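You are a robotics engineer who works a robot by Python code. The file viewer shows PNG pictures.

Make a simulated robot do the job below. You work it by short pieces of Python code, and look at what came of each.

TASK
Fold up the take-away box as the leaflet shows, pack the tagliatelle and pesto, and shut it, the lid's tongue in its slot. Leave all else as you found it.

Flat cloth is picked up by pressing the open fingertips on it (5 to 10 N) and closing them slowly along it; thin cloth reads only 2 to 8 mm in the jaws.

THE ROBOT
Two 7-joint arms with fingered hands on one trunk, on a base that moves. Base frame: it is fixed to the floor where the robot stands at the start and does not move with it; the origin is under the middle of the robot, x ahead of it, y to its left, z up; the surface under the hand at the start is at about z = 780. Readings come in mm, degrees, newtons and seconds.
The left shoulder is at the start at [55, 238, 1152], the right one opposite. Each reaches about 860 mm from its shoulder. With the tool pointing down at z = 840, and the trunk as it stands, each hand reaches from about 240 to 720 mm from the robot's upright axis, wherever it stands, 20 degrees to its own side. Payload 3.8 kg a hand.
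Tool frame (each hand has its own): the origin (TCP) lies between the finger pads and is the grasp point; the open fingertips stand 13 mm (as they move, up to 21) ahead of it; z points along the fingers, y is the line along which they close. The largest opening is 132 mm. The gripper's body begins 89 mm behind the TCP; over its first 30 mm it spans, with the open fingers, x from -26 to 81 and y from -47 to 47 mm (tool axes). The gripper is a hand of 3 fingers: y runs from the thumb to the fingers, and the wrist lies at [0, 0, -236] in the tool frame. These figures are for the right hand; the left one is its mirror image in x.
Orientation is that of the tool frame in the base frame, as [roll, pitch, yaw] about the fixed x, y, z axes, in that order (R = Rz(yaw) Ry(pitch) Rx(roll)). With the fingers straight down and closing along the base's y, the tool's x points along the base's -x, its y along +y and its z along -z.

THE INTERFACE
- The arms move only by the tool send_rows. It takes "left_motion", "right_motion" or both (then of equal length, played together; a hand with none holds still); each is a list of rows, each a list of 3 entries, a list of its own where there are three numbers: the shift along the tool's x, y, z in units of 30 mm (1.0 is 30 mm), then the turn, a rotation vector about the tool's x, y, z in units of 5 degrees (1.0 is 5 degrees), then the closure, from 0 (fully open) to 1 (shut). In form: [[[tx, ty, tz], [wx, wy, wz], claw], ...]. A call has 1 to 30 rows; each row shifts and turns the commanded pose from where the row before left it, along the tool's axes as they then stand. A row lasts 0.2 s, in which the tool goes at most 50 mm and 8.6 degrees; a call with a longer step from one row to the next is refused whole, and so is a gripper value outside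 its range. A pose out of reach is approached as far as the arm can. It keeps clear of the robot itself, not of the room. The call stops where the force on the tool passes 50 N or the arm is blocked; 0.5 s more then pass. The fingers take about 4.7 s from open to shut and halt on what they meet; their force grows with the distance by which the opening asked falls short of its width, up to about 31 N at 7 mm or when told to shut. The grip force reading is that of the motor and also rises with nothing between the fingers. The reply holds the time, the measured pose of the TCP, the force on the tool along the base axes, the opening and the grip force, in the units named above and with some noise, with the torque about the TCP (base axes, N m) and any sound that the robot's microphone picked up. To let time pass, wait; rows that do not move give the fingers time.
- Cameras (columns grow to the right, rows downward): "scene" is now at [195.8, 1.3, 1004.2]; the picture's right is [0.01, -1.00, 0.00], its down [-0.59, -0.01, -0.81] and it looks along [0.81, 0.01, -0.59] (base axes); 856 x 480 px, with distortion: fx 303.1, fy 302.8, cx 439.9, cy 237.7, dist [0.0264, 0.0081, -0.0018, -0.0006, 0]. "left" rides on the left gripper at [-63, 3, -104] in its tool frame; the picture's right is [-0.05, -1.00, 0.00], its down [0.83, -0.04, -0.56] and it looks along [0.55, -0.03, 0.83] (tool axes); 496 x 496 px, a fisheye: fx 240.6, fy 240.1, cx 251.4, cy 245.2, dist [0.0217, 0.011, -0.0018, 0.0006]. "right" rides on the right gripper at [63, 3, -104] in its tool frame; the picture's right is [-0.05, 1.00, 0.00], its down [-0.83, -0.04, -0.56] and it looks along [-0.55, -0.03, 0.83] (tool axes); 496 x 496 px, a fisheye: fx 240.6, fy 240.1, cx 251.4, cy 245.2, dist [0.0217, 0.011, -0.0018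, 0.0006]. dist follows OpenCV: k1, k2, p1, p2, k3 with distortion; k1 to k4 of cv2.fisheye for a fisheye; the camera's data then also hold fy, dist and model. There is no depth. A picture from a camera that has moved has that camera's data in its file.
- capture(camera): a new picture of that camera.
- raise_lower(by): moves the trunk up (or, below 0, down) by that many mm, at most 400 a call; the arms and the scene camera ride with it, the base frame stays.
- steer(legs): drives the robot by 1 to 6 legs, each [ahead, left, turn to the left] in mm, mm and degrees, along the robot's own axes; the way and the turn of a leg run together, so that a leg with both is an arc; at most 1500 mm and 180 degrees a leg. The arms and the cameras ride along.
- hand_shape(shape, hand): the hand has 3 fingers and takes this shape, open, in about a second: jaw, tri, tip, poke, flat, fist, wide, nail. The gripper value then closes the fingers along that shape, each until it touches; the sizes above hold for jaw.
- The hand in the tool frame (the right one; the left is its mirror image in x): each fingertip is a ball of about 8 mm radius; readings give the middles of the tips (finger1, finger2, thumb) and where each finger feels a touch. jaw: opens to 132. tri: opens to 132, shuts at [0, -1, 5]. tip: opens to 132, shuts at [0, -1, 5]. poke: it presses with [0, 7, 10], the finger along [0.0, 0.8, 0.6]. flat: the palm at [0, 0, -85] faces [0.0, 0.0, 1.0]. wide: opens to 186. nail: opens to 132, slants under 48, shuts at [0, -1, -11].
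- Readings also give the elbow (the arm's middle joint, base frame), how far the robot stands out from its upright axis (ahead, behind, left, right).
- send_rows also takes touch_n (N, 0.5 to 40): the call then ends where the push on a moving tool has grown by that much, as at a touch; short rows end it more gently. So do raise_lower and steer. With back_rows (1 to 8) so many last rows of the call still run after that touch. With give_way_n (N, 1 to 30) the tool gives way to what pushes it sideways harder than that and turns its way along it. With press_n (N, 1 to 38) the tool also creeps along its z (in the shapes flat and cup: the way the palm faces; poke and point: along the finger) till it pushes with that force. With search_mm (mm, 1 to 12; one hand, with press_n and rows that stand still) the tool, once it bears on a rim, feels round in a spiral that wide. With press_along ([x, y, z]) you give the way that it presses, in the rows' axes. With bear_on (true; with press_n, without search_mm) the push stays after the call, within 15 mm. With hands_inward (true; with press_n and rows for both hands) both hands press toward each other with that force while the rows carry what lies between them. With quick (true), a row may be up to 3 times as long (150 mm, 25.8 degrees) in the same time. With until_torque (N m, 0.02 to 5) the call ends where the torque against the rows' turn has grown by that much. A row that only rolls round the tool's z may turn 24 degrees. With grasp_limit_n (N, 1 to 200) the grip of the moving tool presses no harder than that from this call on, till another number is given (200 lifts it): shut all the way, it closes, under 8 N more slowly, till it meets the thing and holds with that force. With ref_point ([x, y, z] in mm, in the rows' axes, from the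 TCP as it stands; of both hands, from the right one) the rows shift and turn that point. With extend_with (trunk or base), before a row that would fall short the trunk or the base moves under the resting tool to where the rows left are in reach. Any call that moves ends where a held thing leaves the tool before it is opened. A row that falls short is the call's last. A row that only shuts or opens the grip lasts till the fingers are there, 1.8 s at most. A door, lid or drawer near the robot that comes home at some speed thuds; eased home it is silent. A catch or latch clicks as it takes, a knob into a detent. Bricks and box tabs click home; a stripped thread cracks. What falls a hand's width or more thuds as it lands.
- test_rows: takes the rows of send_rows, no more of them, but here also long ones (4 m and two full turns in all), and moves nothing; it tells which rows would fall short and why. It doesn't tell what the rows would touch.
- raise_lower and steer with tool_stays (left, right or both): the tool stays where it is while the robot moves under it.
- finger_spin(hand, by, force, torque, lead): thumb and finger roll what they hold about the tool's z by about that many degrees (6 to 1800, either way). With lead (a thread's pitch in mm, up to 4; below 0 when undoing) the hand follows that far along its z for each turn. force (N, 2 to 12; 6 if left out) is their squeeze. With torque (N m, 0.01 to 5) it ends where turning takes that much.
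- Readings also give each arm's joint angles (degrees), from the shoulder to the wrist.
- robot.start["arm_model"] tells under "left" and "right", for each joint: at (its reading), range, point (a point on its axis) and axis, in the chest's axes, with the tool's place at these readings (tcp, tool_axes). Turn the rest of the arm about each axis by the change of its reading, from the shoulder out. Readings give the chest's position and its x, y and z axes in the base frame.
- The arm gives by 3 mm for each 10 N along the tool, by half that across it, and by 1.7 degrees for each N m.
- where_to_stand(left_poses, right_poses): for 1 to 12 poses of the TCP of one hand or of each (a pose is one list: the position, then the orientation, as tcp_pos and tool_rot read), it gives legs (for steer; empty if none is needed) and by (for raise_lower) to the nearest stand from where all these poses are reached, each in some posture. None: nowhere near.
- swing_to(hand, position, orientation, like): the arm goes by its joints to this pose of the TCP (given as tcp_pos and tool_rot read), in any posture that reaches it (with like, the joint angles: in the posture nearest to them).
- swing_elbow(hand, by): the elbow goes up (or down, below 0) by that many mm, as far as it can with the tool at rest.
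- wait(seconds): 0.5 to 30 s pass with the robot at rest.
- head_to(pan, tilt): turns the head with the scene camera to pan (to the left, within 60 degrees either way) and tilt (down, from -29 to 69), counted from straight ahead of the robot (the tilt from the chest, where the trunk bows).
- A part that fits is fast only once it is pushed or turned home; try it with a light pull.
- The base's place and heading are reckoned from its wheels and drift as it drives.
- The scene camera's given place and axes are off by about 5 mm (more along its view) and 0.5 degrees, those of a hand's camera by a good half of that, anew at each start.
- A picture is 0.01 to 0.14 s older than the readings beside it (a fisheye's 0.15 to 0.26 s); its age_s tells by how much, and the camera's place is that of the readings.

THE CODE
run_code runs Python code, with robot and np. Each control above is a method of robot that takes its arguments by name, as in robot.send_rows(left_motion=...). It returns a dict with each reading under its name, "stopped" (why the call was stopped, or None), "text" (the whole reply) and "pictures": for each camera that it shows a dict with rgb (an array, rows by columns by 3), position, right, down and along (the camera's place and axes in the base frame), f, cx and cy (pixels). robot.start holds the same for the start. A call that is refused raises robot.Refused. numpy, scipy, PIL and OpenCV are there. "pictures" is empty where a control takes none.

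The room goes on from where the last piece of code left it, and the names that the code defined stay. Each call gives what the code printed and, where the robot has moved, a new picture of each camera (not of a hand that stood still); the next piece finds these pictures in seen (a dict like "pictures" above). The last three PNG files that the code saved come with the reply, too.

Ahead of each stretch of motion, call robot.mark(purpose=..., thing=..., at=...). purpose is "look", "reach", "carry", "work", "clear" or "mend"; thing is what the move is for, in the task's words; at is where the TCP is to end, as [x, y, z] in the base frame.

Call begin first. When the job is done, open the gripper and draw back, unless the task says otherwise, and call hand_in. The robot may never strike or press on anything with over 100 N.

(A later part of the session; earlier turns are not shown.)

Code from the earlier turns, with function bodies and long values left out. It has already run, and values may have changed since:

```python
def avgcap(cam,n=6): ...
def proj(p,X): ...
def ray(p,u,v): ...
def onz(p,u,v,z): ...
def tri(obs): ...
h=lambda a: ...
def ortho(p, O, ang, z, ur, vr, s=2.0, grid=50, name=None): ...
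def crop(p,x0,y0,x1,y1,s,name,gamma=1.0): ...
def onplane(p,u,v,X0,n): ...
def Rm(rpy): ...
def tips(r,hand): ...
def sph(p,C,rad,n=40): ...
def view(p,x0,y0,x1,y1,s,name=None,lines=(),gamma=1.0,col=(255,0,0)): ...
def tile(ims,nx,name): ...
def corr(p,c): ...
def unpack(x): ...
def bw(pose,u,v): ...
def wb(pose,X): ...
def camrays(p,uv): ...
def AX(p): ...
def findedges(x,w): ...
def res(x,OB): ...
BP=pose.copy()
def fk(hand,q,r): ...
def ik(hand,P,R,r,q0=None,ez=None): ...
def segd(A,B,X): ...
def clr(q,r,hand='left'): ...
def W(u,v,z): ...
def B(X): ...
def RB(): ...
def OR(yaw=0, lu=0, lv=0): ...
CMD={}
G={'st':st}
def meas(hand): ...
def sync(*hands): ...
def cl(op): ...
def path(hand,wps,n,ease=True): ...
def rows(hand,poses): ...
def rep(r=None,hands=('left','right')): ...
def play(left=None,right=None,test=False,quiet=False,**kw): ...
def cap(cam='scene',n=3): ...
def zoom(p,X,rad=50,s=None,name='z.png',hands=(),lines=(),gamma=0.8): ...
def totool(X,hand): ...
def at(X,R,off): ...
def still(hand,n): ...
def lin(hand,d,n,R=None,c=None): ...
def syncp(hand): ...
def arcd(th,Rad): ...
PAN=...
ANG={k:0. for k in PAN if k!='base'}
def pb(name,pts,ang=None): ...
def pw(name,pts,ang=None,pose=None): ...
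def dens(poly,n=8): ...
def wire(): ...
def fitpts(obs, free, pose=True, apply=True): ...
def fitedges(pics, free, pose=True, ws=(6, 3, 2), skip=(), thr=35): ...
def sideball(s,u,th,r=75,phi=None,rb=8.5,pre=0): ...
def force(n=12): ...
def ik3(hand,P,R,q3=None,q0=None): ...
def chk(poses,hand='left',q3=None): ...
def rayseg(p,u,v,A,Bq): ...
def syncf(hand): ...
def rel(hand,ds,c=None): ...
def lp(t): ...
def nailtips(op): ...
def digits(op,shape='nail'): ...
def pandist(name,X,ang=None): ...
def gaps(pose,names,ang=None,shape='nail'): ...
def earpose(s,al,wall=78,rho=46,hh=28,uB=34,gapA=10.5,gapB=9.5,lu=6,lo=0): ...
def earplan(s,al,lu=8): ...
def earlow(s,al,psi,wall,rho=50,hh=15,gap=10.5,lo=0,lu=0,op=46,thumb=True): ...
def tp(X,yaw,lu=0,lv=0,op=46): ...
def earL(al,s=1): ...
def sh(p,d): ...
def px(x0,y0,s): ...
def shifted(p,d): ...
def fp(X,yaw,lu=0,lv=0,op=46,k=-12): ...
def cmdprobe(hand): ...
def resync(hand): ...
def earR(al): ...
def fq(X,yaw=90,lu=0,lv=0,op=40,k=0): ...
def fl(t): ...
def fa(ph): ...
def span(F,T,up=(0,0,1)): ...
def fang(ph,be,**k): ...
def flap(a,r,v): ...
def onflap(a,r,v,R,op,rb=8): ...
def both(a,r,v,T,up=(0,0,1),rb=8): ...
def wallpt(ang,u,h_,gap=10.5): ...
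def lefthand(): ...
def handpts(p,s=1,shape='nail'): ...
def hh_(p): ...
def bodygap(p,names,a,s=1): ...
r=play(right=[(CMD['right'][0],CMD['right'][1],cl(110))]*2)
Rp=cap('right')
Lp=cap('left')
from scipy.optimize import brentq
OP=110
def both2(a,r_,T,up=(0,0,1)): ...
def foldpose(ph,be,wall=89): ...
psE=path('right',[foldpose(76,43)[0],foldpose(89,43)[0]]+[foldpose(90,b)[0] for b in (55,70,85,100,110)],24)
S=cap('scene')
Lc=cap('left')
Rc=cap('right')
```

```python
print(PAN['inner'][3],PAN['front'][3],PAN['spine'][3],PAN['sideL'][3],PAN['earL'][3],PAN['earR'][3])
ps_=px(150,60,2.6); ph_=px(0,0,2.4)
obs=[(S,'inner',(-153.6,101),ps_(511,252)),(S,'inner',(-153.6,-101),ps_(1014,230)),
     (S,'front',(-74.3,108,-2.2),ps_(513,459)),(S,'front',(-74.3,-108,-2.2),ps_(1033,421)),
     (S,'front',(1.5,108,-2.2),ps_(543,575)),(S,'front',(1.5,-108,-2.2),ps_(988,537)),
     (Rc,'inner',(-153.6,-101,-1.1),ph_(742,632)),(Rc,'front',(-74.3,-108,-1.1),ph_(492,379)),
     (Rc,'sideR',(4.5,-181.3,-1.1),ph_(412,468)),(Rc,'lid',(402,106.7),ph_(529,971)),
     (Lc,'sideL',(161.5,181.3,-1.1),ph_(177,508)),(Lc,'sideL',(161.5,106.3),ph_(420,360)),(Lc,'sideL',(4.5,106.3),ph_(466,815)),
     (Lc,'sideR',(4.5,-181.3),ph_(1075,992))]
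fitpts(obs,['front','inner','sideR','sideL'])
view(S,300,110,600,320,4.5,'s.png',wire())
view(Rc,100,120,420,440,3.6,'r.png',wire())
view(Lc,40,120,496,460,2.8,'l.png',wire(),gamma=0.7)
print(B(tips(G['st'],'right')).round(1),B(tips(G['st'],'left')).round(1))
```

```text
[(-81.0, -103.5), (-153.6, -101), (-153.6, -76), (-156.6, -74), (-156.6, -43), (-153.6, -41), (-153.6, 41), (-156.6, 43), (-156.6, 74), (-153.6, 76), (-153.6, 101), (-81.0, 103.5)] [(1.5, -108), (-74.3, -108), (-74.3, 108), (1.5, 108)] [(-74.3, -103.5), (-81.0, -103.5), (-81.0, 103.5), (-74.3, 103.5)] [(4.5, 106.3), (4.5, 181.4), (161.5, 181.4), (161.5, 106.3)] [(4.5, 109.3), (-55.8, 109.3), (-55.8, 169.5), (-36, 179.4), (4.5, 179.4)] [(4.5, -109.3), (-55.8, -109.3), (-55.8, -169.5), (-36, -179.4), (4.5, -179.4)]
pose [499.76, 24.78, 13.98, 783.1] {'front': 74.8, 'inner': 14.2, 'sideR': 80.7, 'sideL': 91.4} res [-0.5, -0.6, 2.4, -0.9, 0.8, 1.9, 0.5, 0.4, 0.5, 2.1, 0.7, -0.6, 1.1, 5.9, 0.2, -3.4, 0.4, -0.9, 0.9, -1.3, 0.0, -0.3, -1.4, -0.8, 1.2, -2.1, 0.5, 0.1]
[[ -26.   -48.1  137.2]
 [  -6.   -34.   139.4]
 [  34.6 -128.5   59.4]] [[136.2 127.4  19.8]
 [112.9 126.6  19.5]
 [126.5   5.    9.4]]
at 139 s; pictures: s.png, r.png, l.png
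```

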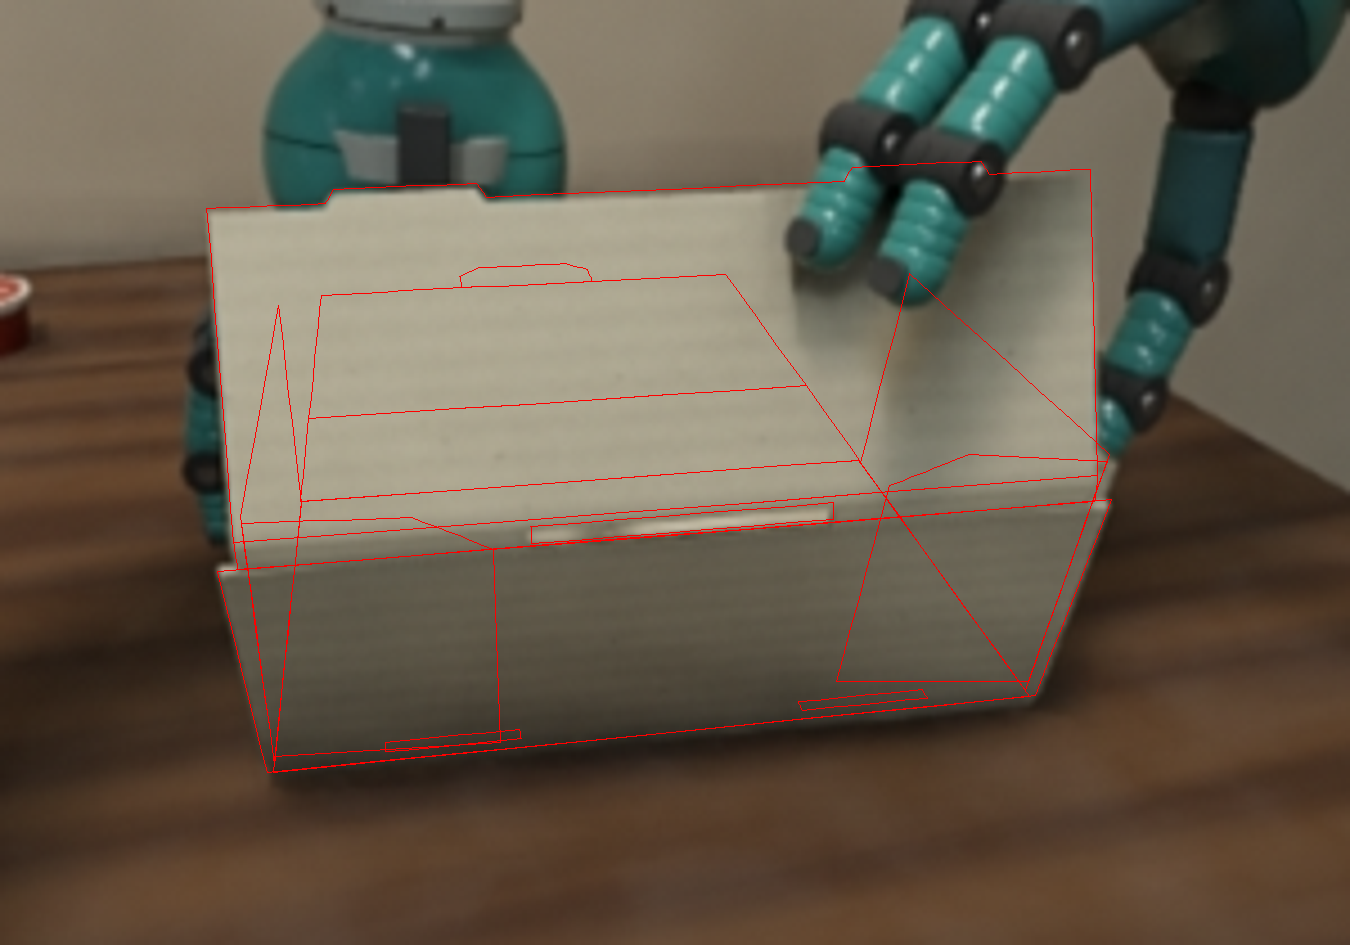

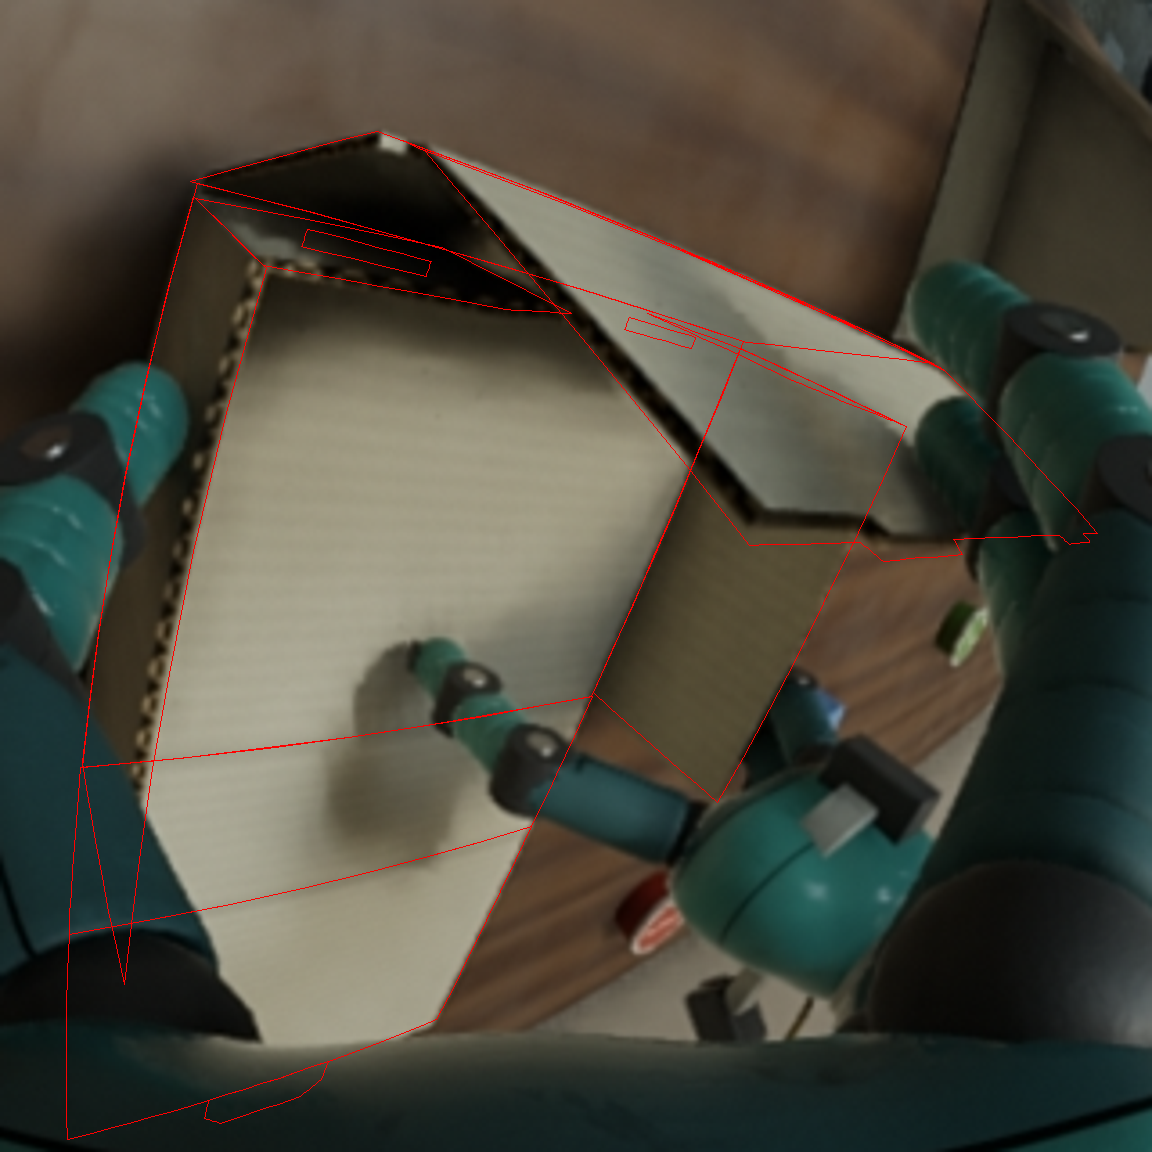

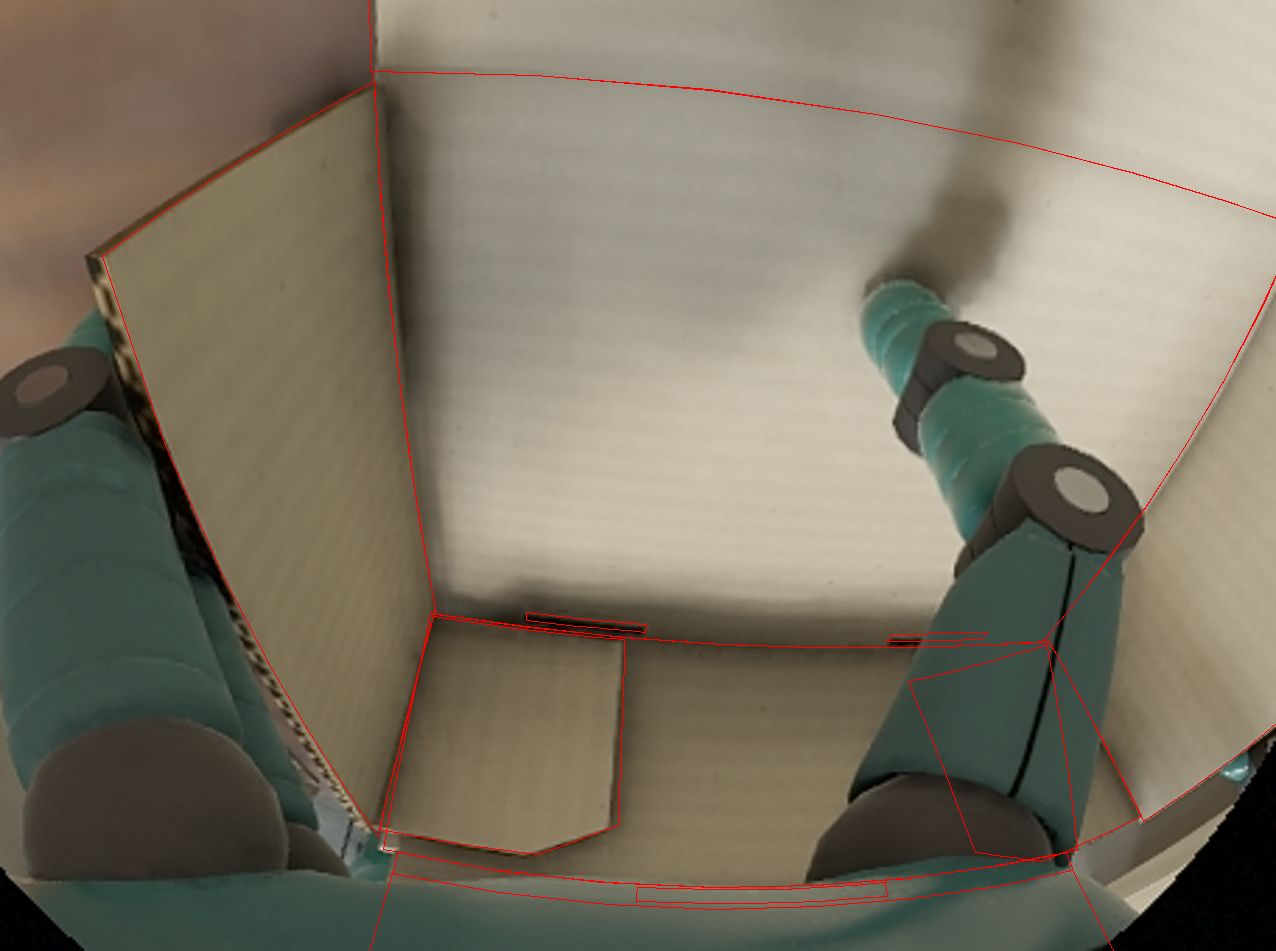

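```python
seq=[(77,37,86),(80,39,89),(85,40,89),(90,42,89),(90,55,89),(90,70,89),(90,85,89),(90,100,89),(90,110,89)]
psE=[]
LX,Lr=lefthand()
for ph,be,w in seq:
    p,v,a=foldpose(ph,be,w); psE.append(p)
    X,r_=handpts(p)
    dd=(np.linalg.norm(X[:,None]-LX[None],axis=2)-r_[:,None]-Lr[None]).min()
    th,f=nailtips(110)
    print(ph,be,'v %.0f'%v,'tcp',B(p[0]).round(0),'thumb',B(p[0]+p[1]@th).round(0),'f',B(p[0]+p[1]@f).round(0),'z',(RB().T@p[1][:,2]).round(2),gaps(p,['inner','sideR'],a),bodygap(p,['inner','sideR'],a),'hands %.0f'%dd,'flap-left %.0f'%(pandist('inner',LX,a)-Lr).min())
print(B(CMD['right'][0]), (RB().T@CMD['right'][1][:,2]).round(2))
play(right=path('right',psE[:4],10),test=True)
```

```text
77 37 v -36 tcp [ 14. -81. 102.] thumb [  36. -121.   60.] f [-12. -36. 137.] z [-0.3  0.5 -0.8] {'inner': ['19@0', '0@0', '49@0'], 'sideR': ['89@0', '95@0', '0@0']} [37, 82] hands 97 flap-left 56
80 39 v -28 tcp [ 18. -75. 102.] thumb [  36. -118.   60.] f [ -2. -28. 137.] z [-0.2  0.6 -0.8] {'inner': ['20@0', '0@0', '41@13'], 'sideR': ['91@0', '97@0', '0@0']} [35, 83] hands 85 flap-left 45
85 40 v -23 tcp [ 25. -73. 102.] thumb [  38. -118.   60.] f [ 11. -23. 136.] z [-0.2  0.6 -0.8] {'inner': ['19@0', '0@0', '36@13'], 'sideR': ['94@0', '99@0', '0@0']} [36, 84] hands 73 flap-left 31
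90 42 v -19 tcp [ 33. -71. 100.] thumb [  41. -118.   60.] f [ 24. -19. 133.] z [-0.1  0.6 -0.8] {'inner': ['18@0', '0@0', '35@11'], 'sideR': ['96@0', '100@0', '0@0']} [38, 83] hands 62 flap-left 15
90 55 v -16 tcp [ 45. -69.  94.] thumb [  53. -118.   55.] f [ 37. -16. 125.] z [-0.1  0.6 -0.8] {'inner': ['14@0', '0@0', '32@11'], 'sideR': ['95@0', '98@12', '0@0']} [41, 79] hands 53 flap-left 4
90 70 v -12 tcp [ 59. -67.  85.] thumb [  70. -118.   50.] f [ 47. -12. 111.] z [-0.1  0.5 -0.9] {'inner': ['8@0', '0@0', '28@10'], 'sideR': ['91@12', '93@12', '0@0']} [46, 73] hands 44 flap-left 8
90 85 v -9 tcp [ 70. -65.  75.] thumb [  87. -118.   45.] f [53. -9. 96.] z [-0.1  0.4 -0.9] {'inner': ['2@0', '0@0', '25@5'], 'sideR': ['86@12', '89@13', '-0@0']} [56, 66] hands 38 flap-left 23
90 100 v -8 tcp [ 77. -64.  66.] thumb [  96. -118.   40.] f [57. -8. 83.] z [-0.1  0.3 -0.9] {'inner': ['0@0', '4@0', '24@2'], 'sideR': ['81@12', '85@13', '-0@0']} [70, 60] hands 35 flap-left 28
90 110 v -7 tcp [ 80. -63.  61.] thumb [ 100. -118.   36.] f [58. -7. 76.] z [-0.1  0.3 -0.9] {'inner': ['0@0', '8@0', '25@1'], 'sideR': ['78@13', '82@14', '-0@0']} [69, 56] hands 33 flap-left 33
[  9.6 -86.7 101.2] [-0.3  0.5 -0.8]
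every row is in reach
right fingertips at the last pose, as now bent (base frame): [[517.0, 8.0, 916.0], [538.0, 20.0, 919.0], [569.0, -81.0, 842.0]]
at 139 s; pictures: scene
```

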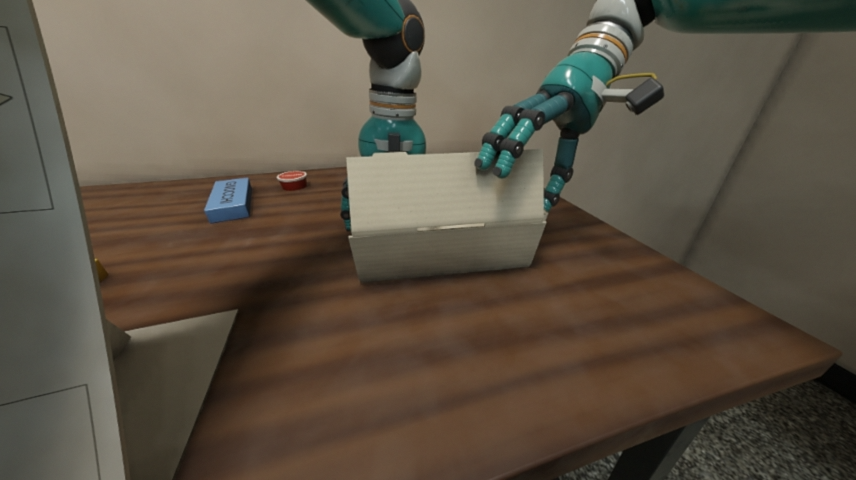

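```python
robot.mark(purpose='work',thing='take-away box, front wall and inner wall',at=psE[3][0].round(0).tolist())
r=play(right=path('right',psE[:4],9))
S=cap('scene');Lc=cap('left');Rc=cap('right')
ANG.update(fang(90,42,sideR=89))
view(S,300,110,600,320,4.5,'s.png',wire())
view(Rc,60,100,440,440,3.2,'r.png',wire(),gamma=0.8)
view(Lc,40,120,496,460,2.8,'l.png',wire(),gamma=0.7)
```

```text
t 141.4 stopped None
  left tcp [125.5  66.   19.1] err [ 5.1 -1.7  8.2] F [ 1.7  2.7 14.7] op 104.6 gf 0.0 
     tips [[136.1, 127.8, 20.0], [112.8, 127.0, 19.7], [125.9, 4.6, 9.2]] q [110.8, 25.4, -124.1, 50.9, -52.9, 62.1, -39.1]
  right tcp [ 33.  -70.9 100.6] err [-0.1  0.2  0.2] F [-1.6 -0.4 -0.8] op 109.9 gf 0.1 
     tips [[11.8, -21.0, 133.5], [35.9, -15.1, 135.1], [41.9, -119.7, 59.2]] q [77.4, 31.7, -39.5, 61.4, 93.4, -91.2, -75.8]
  Lelbow [378.4, 227.4, 1175.3] clr [131.5 115.8 263.3] chest [10.6, -0.0, 1149.9]
  >> left_still pressing with: 17
  >> left_touch: [-, [12.0, 49.0, -51.3], [3.4, -68.3, 12.6]]
  >> right_touch: [-, [-17.5, 61.1, 7.9], -]
  >> right joints allow a turn about the tool's z of: [250.0, -90.0]
at 141 s; pictures: scene, right, s.png, r.png, l.png
```

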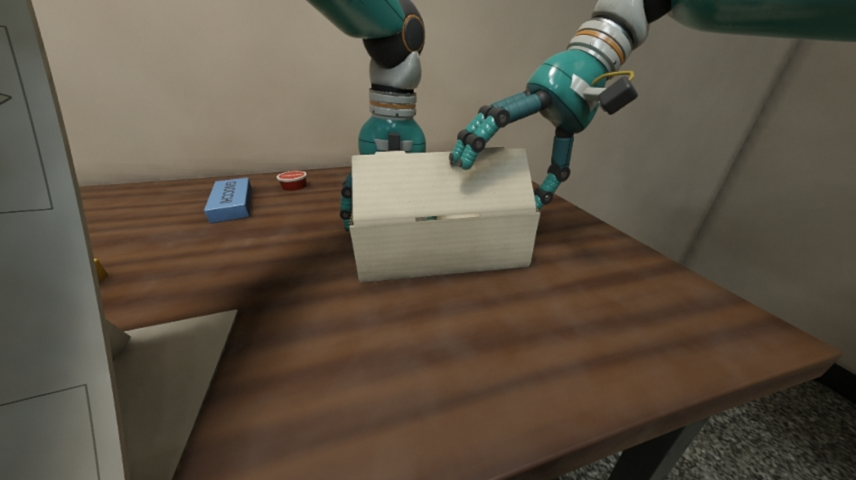

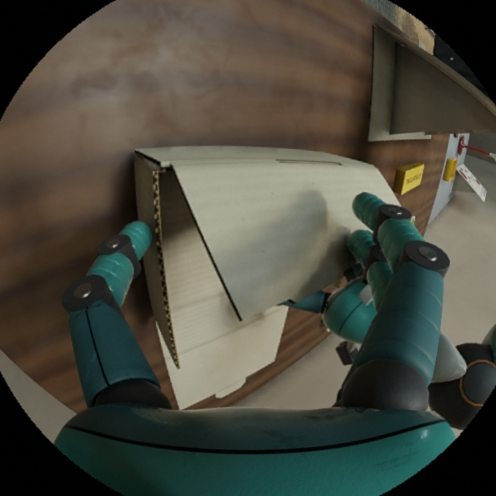

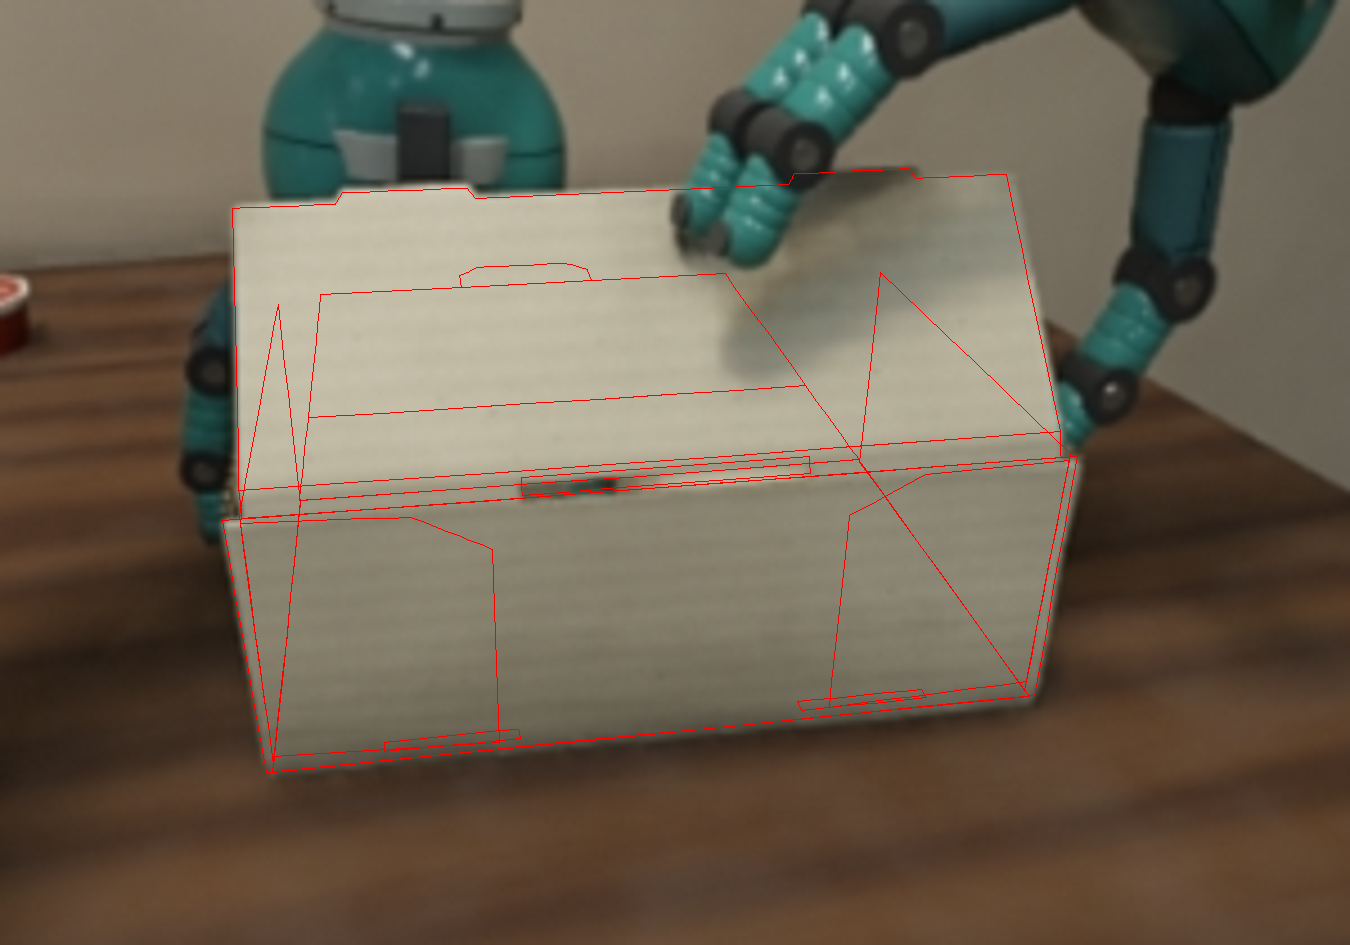

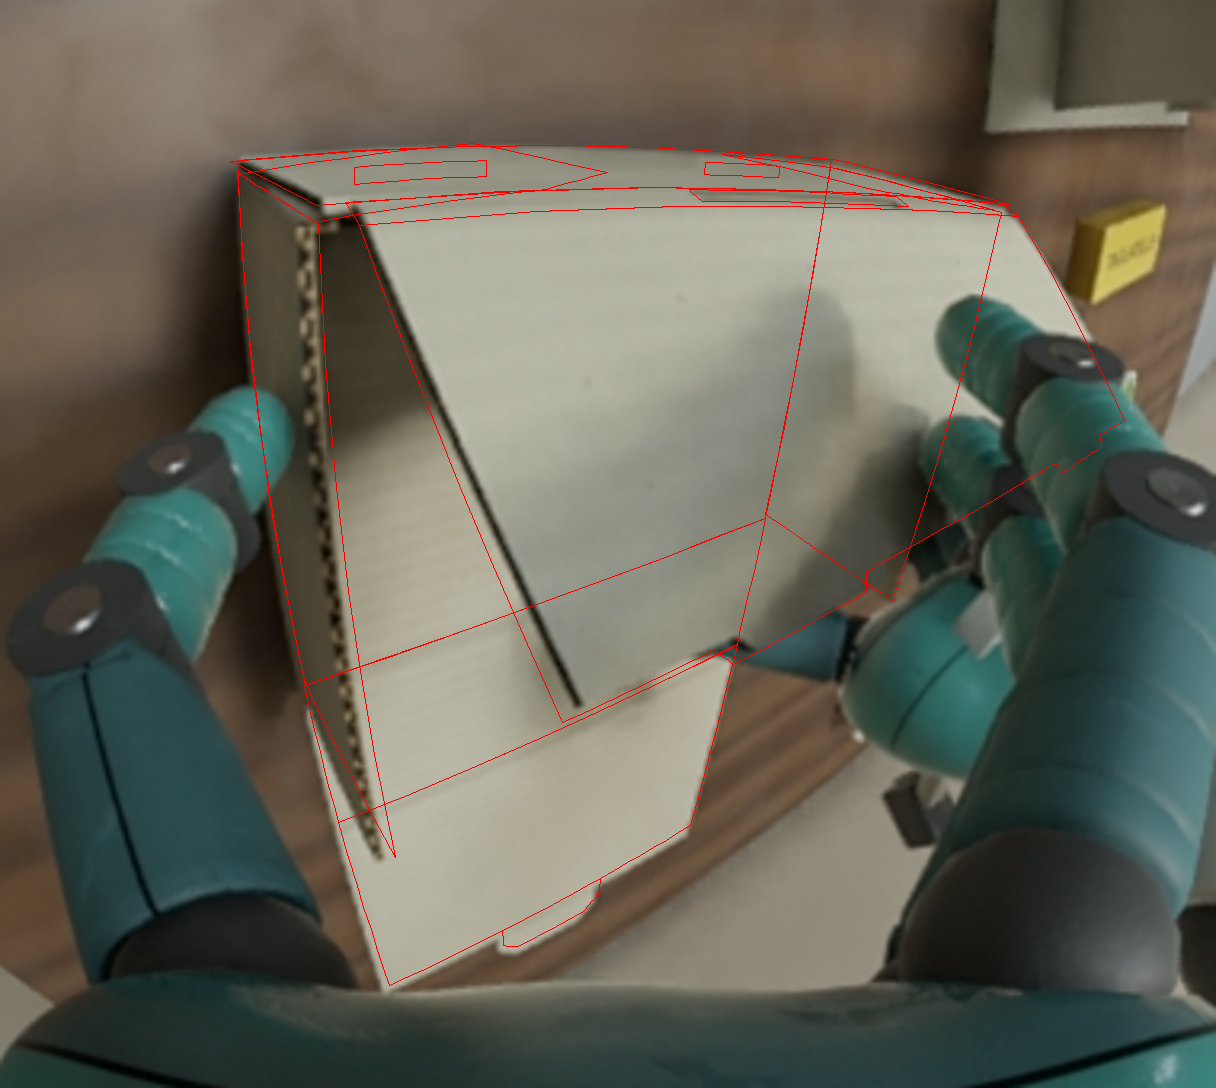

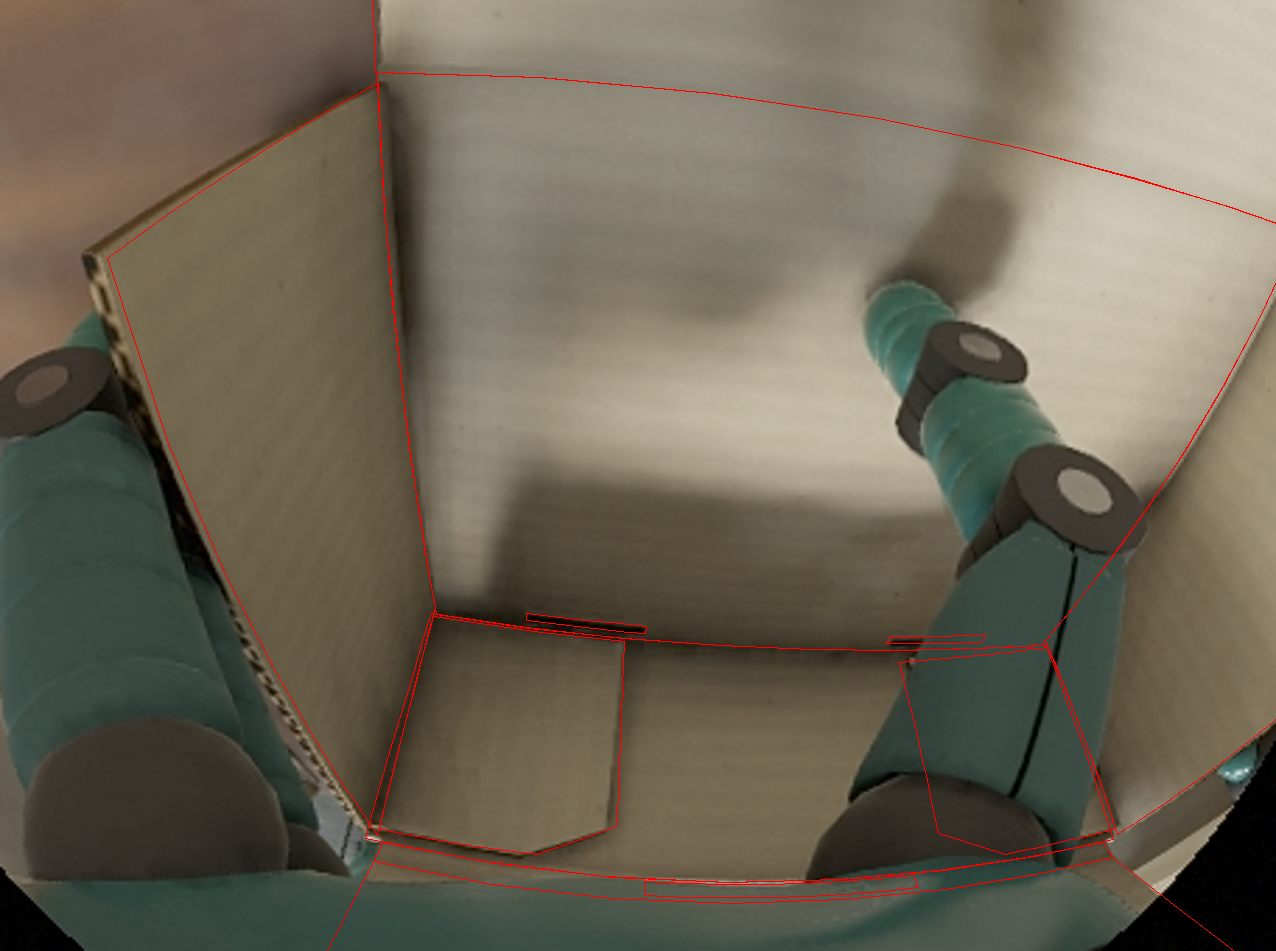

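```python
psE=[foldpose(90,be,89.5)[0] for be in (55,70,82)]
robot.mark(purpose='work',thing='take-away box, inner wall',at=psE[-1][0].round(0).tolist())
r=play(right=path('right',psE,9))
S=cap('scene');Lc=cap('left');Rc=cap('right')
ANG.update(fang(90,82,sideR=89.5))
view(S,300,110,600,320,4.5,'s.png',wire())
view(Rc,60,60,440,440,3.2,'r.png',wire(),gamma=0.8)
view(Lc,40,120,496,460,2.8,'l.png',wire(),gamma=0.7)
```

```text
t 143.6 stopped None
  left tcp [125.5  66.   19.2] err [ 5.1 -1.7  8.3] F [ 2.1  2.8 16.4] op 104.8 gf 0.0 
     tips [[136.1, 127.8, 20.1], [112.6, 125.5, 19.7], [125.9, 4.6, 9.3]] q [110.7, 25.4, -124.1, 50.9, -52.9, 62.1, -39.2]
  right tcp [ 68.4 -66.7  77.5] err [ 0.2 -1.8  0.5] F [-0.9 -1.2  2.3] op 110.4 gf 0.1 
     tips [[40.3, -14.4, 99.8], [64.4, -6.6, 100.1], [84.5, -120.9, 44.9]] q [86.8, 22.9, -46.3, 43.3, 86.1, -91.9, -86.8]
  Lelbow [378.4, 227.4, 1175.3] clr [131.1 115.2 263. ] chest [10.5, -0.0, 1149.9]
  >> left_still pressing with: 17
  >> left_touch: [-, [12.0, 49.2, -51.1], [3.0, -68.0, 13.6]]
  >> right_touch: [-, [-12.8, 60.1, 11.6], -]
  >> right joints allow a turn about the tool's z of: [260.0, -80.0]
at 144 s; pictures: scene, right, s.png, r.png, l.png
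```

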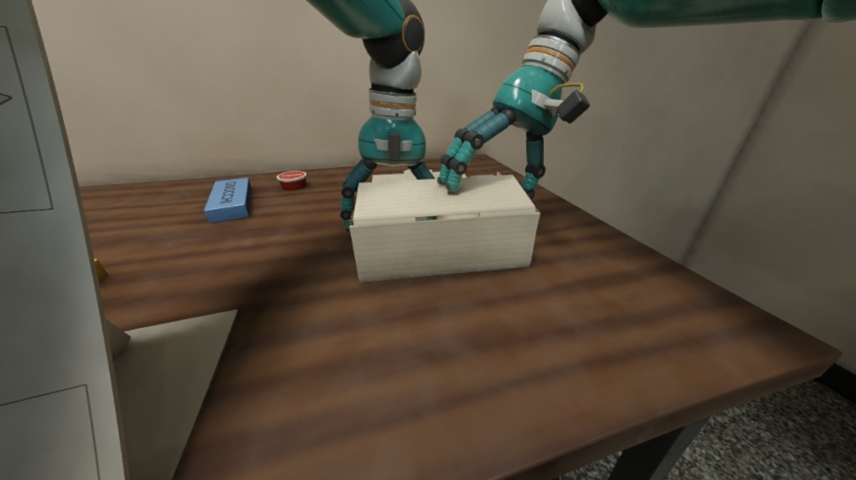

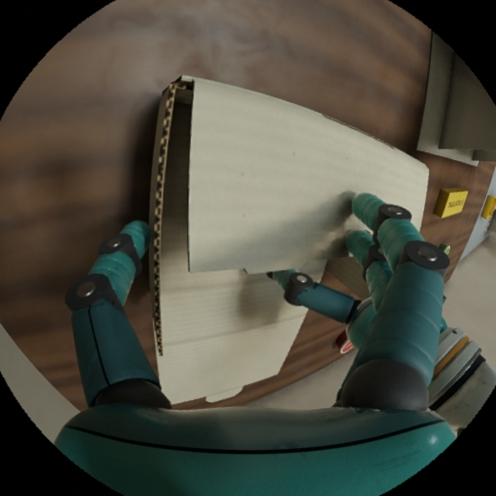

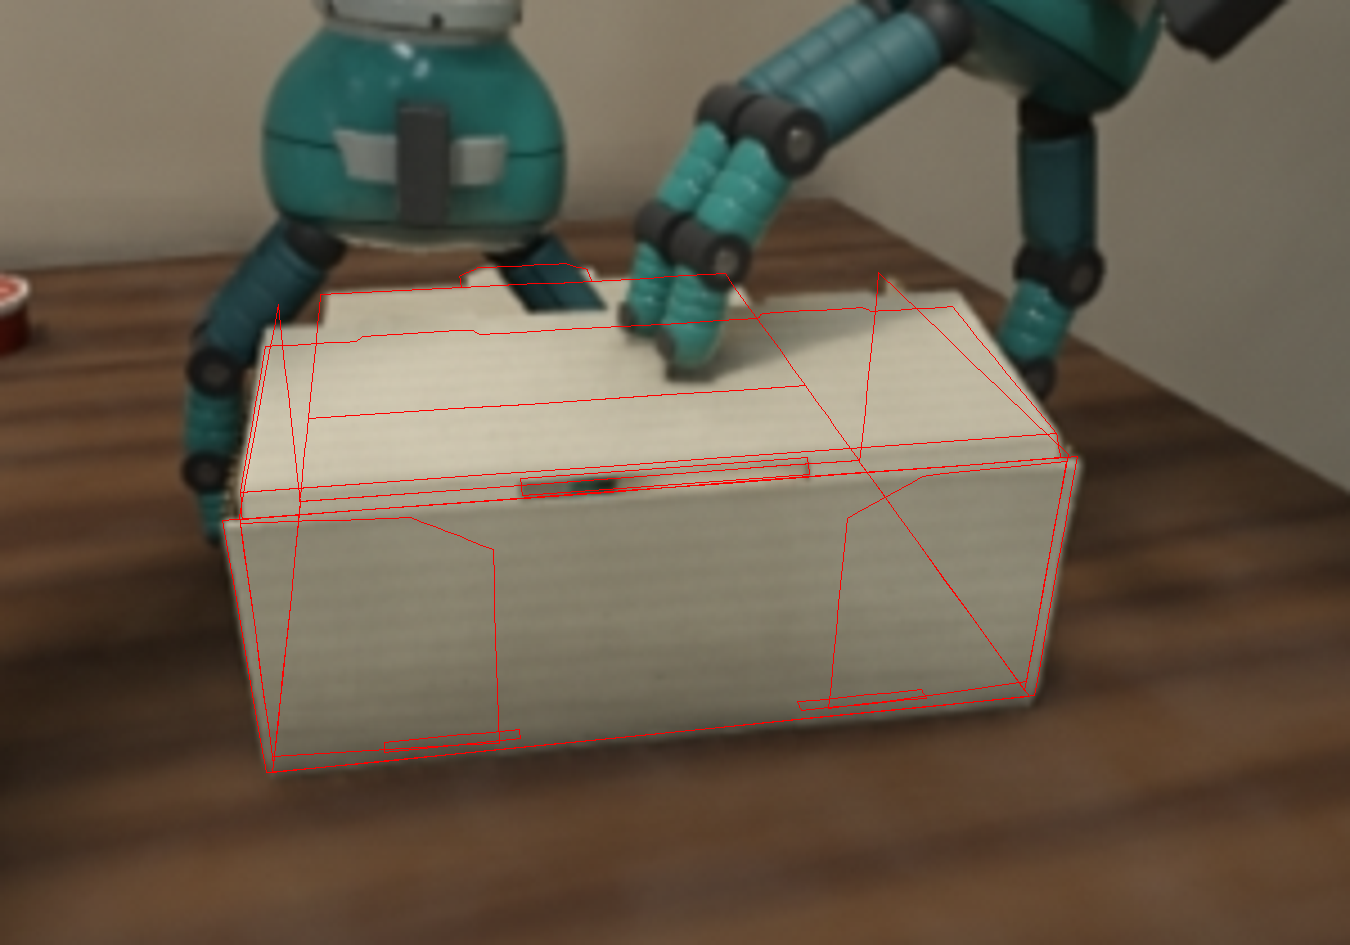

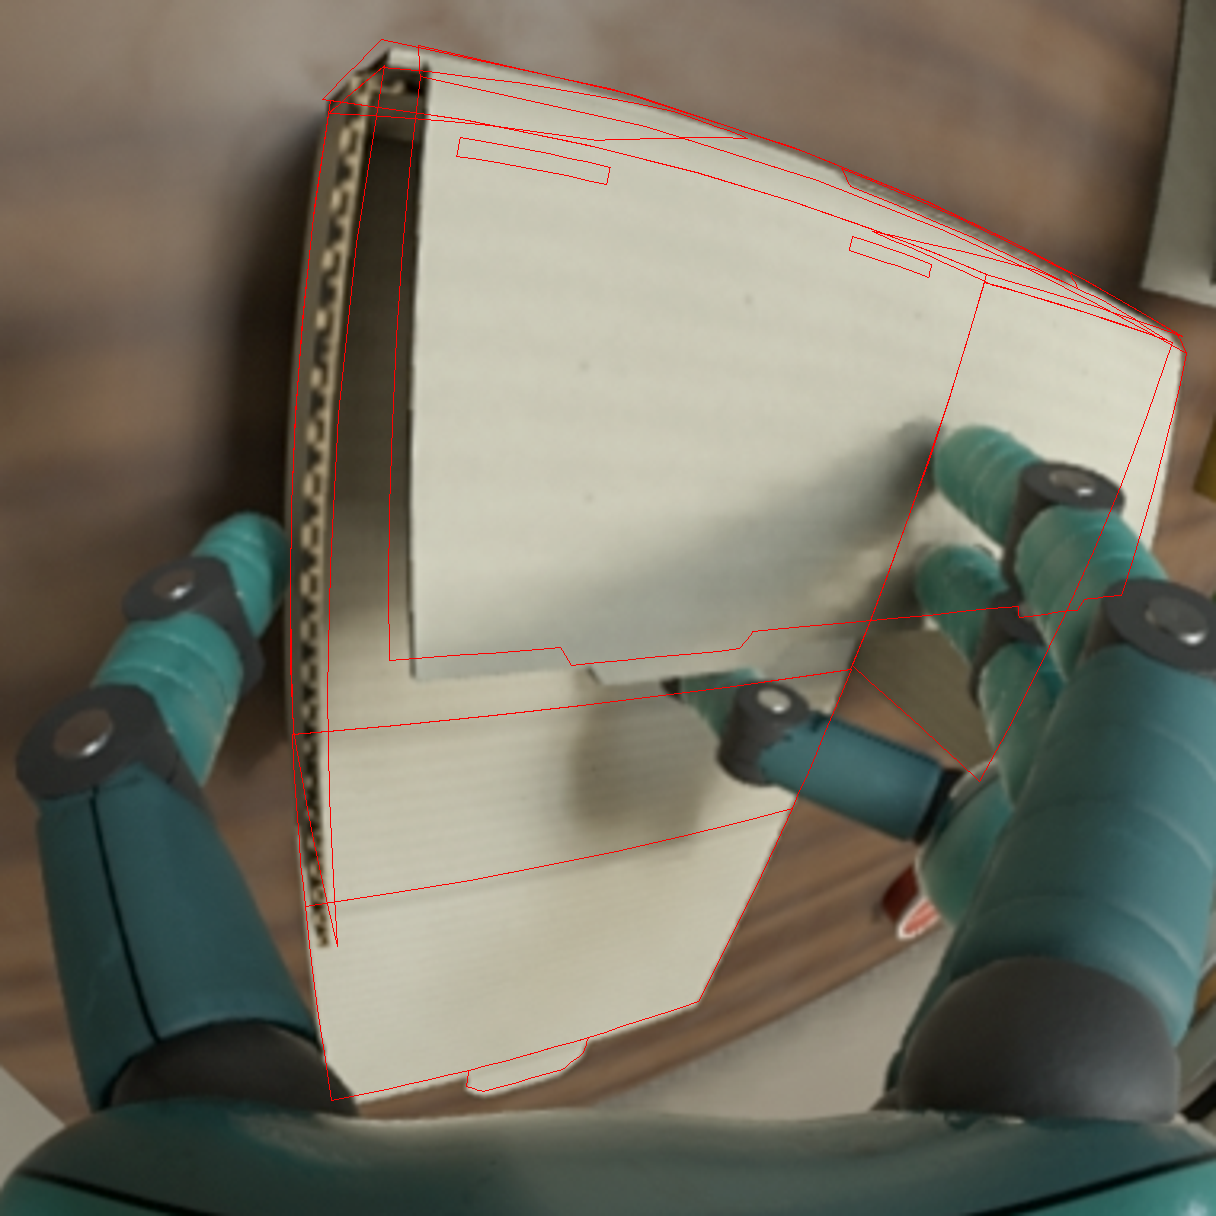

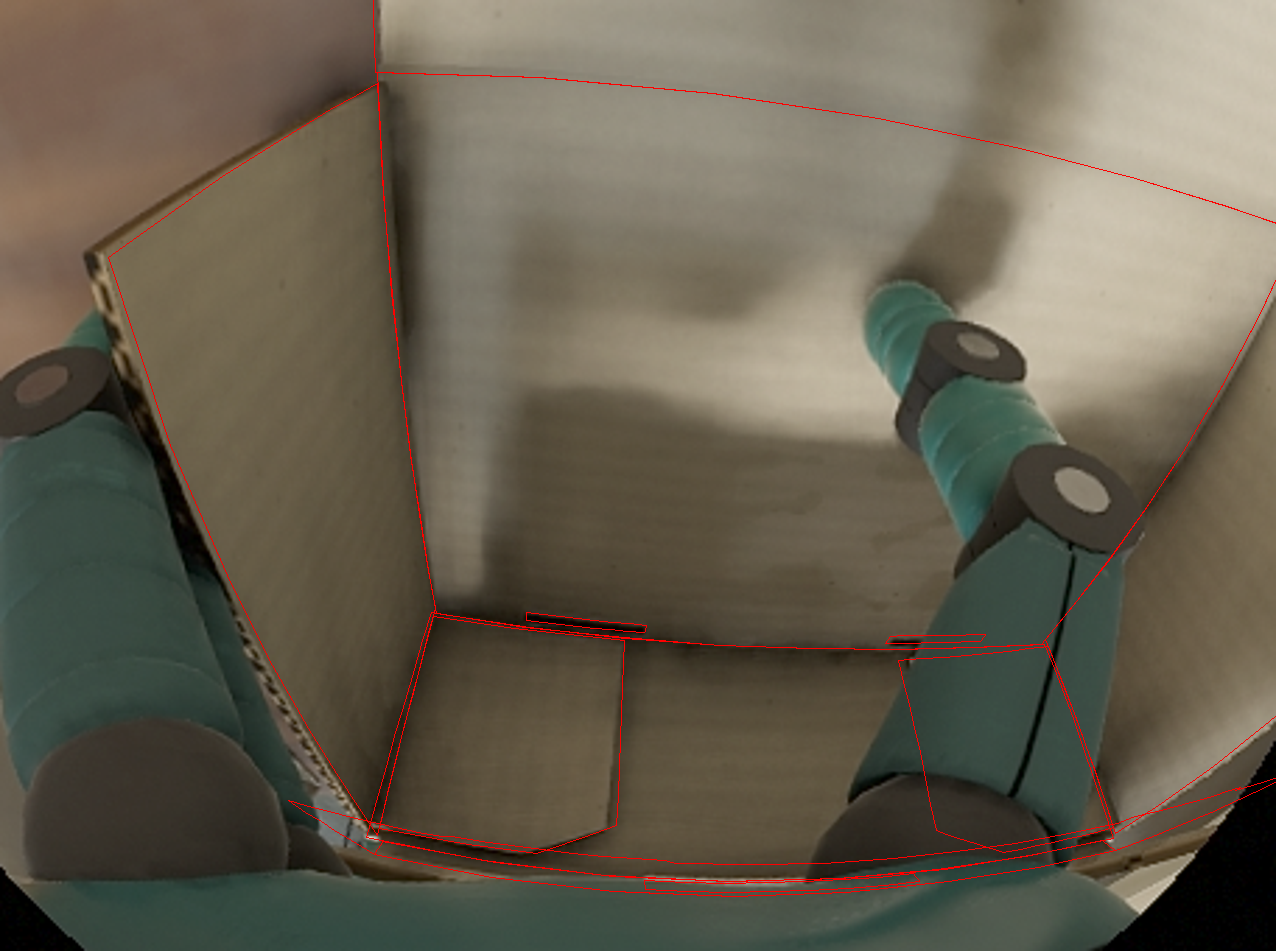

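```python
ps_=px(300,110,4.5); pr_=px(60,60,3.2)
obs=[(S,'inner',(-153.6,101,-2.2),ps_(265,326)),(S,'inner',(-153.6,-101,-2.2),ps_(960,290)),
     (Rc,'inner',(-153.6,-101,-2.2),pr_(416,680)),(Rc,'inner',(-81,-103.5,-2.2),pr_(430,85)),(Rc,'inner',(-156.6,-74,-2.2),pr_(603,685)),
     (S,'spine',(-79.3,0,-2.2),ps_(670,470)),(S,'front',(-74.3,0,-2.2),ps_(670,490))]
fitpts(obs,['front','spine','inner'],pose=False,apply=False)
view(Rc,150,65,230,125,12,'r.png',gamma=0.7)
view(S,400,200,550,235,9,'s.png',gamma=0.9)
```

```text
pose [499.76, 24.78, 13.98, 783.1] {'front': 89.0, 'spine': 94.5, 'inner': -20.8} res [-0.9, -1.1, -0.4, -1.6, -3.8, 0.4, -4.9, -1.2, -1.2, 0.1, -0.9, 0.9, 0.3, 0.9]
at 144 s; pictures: r.png, s.png
```

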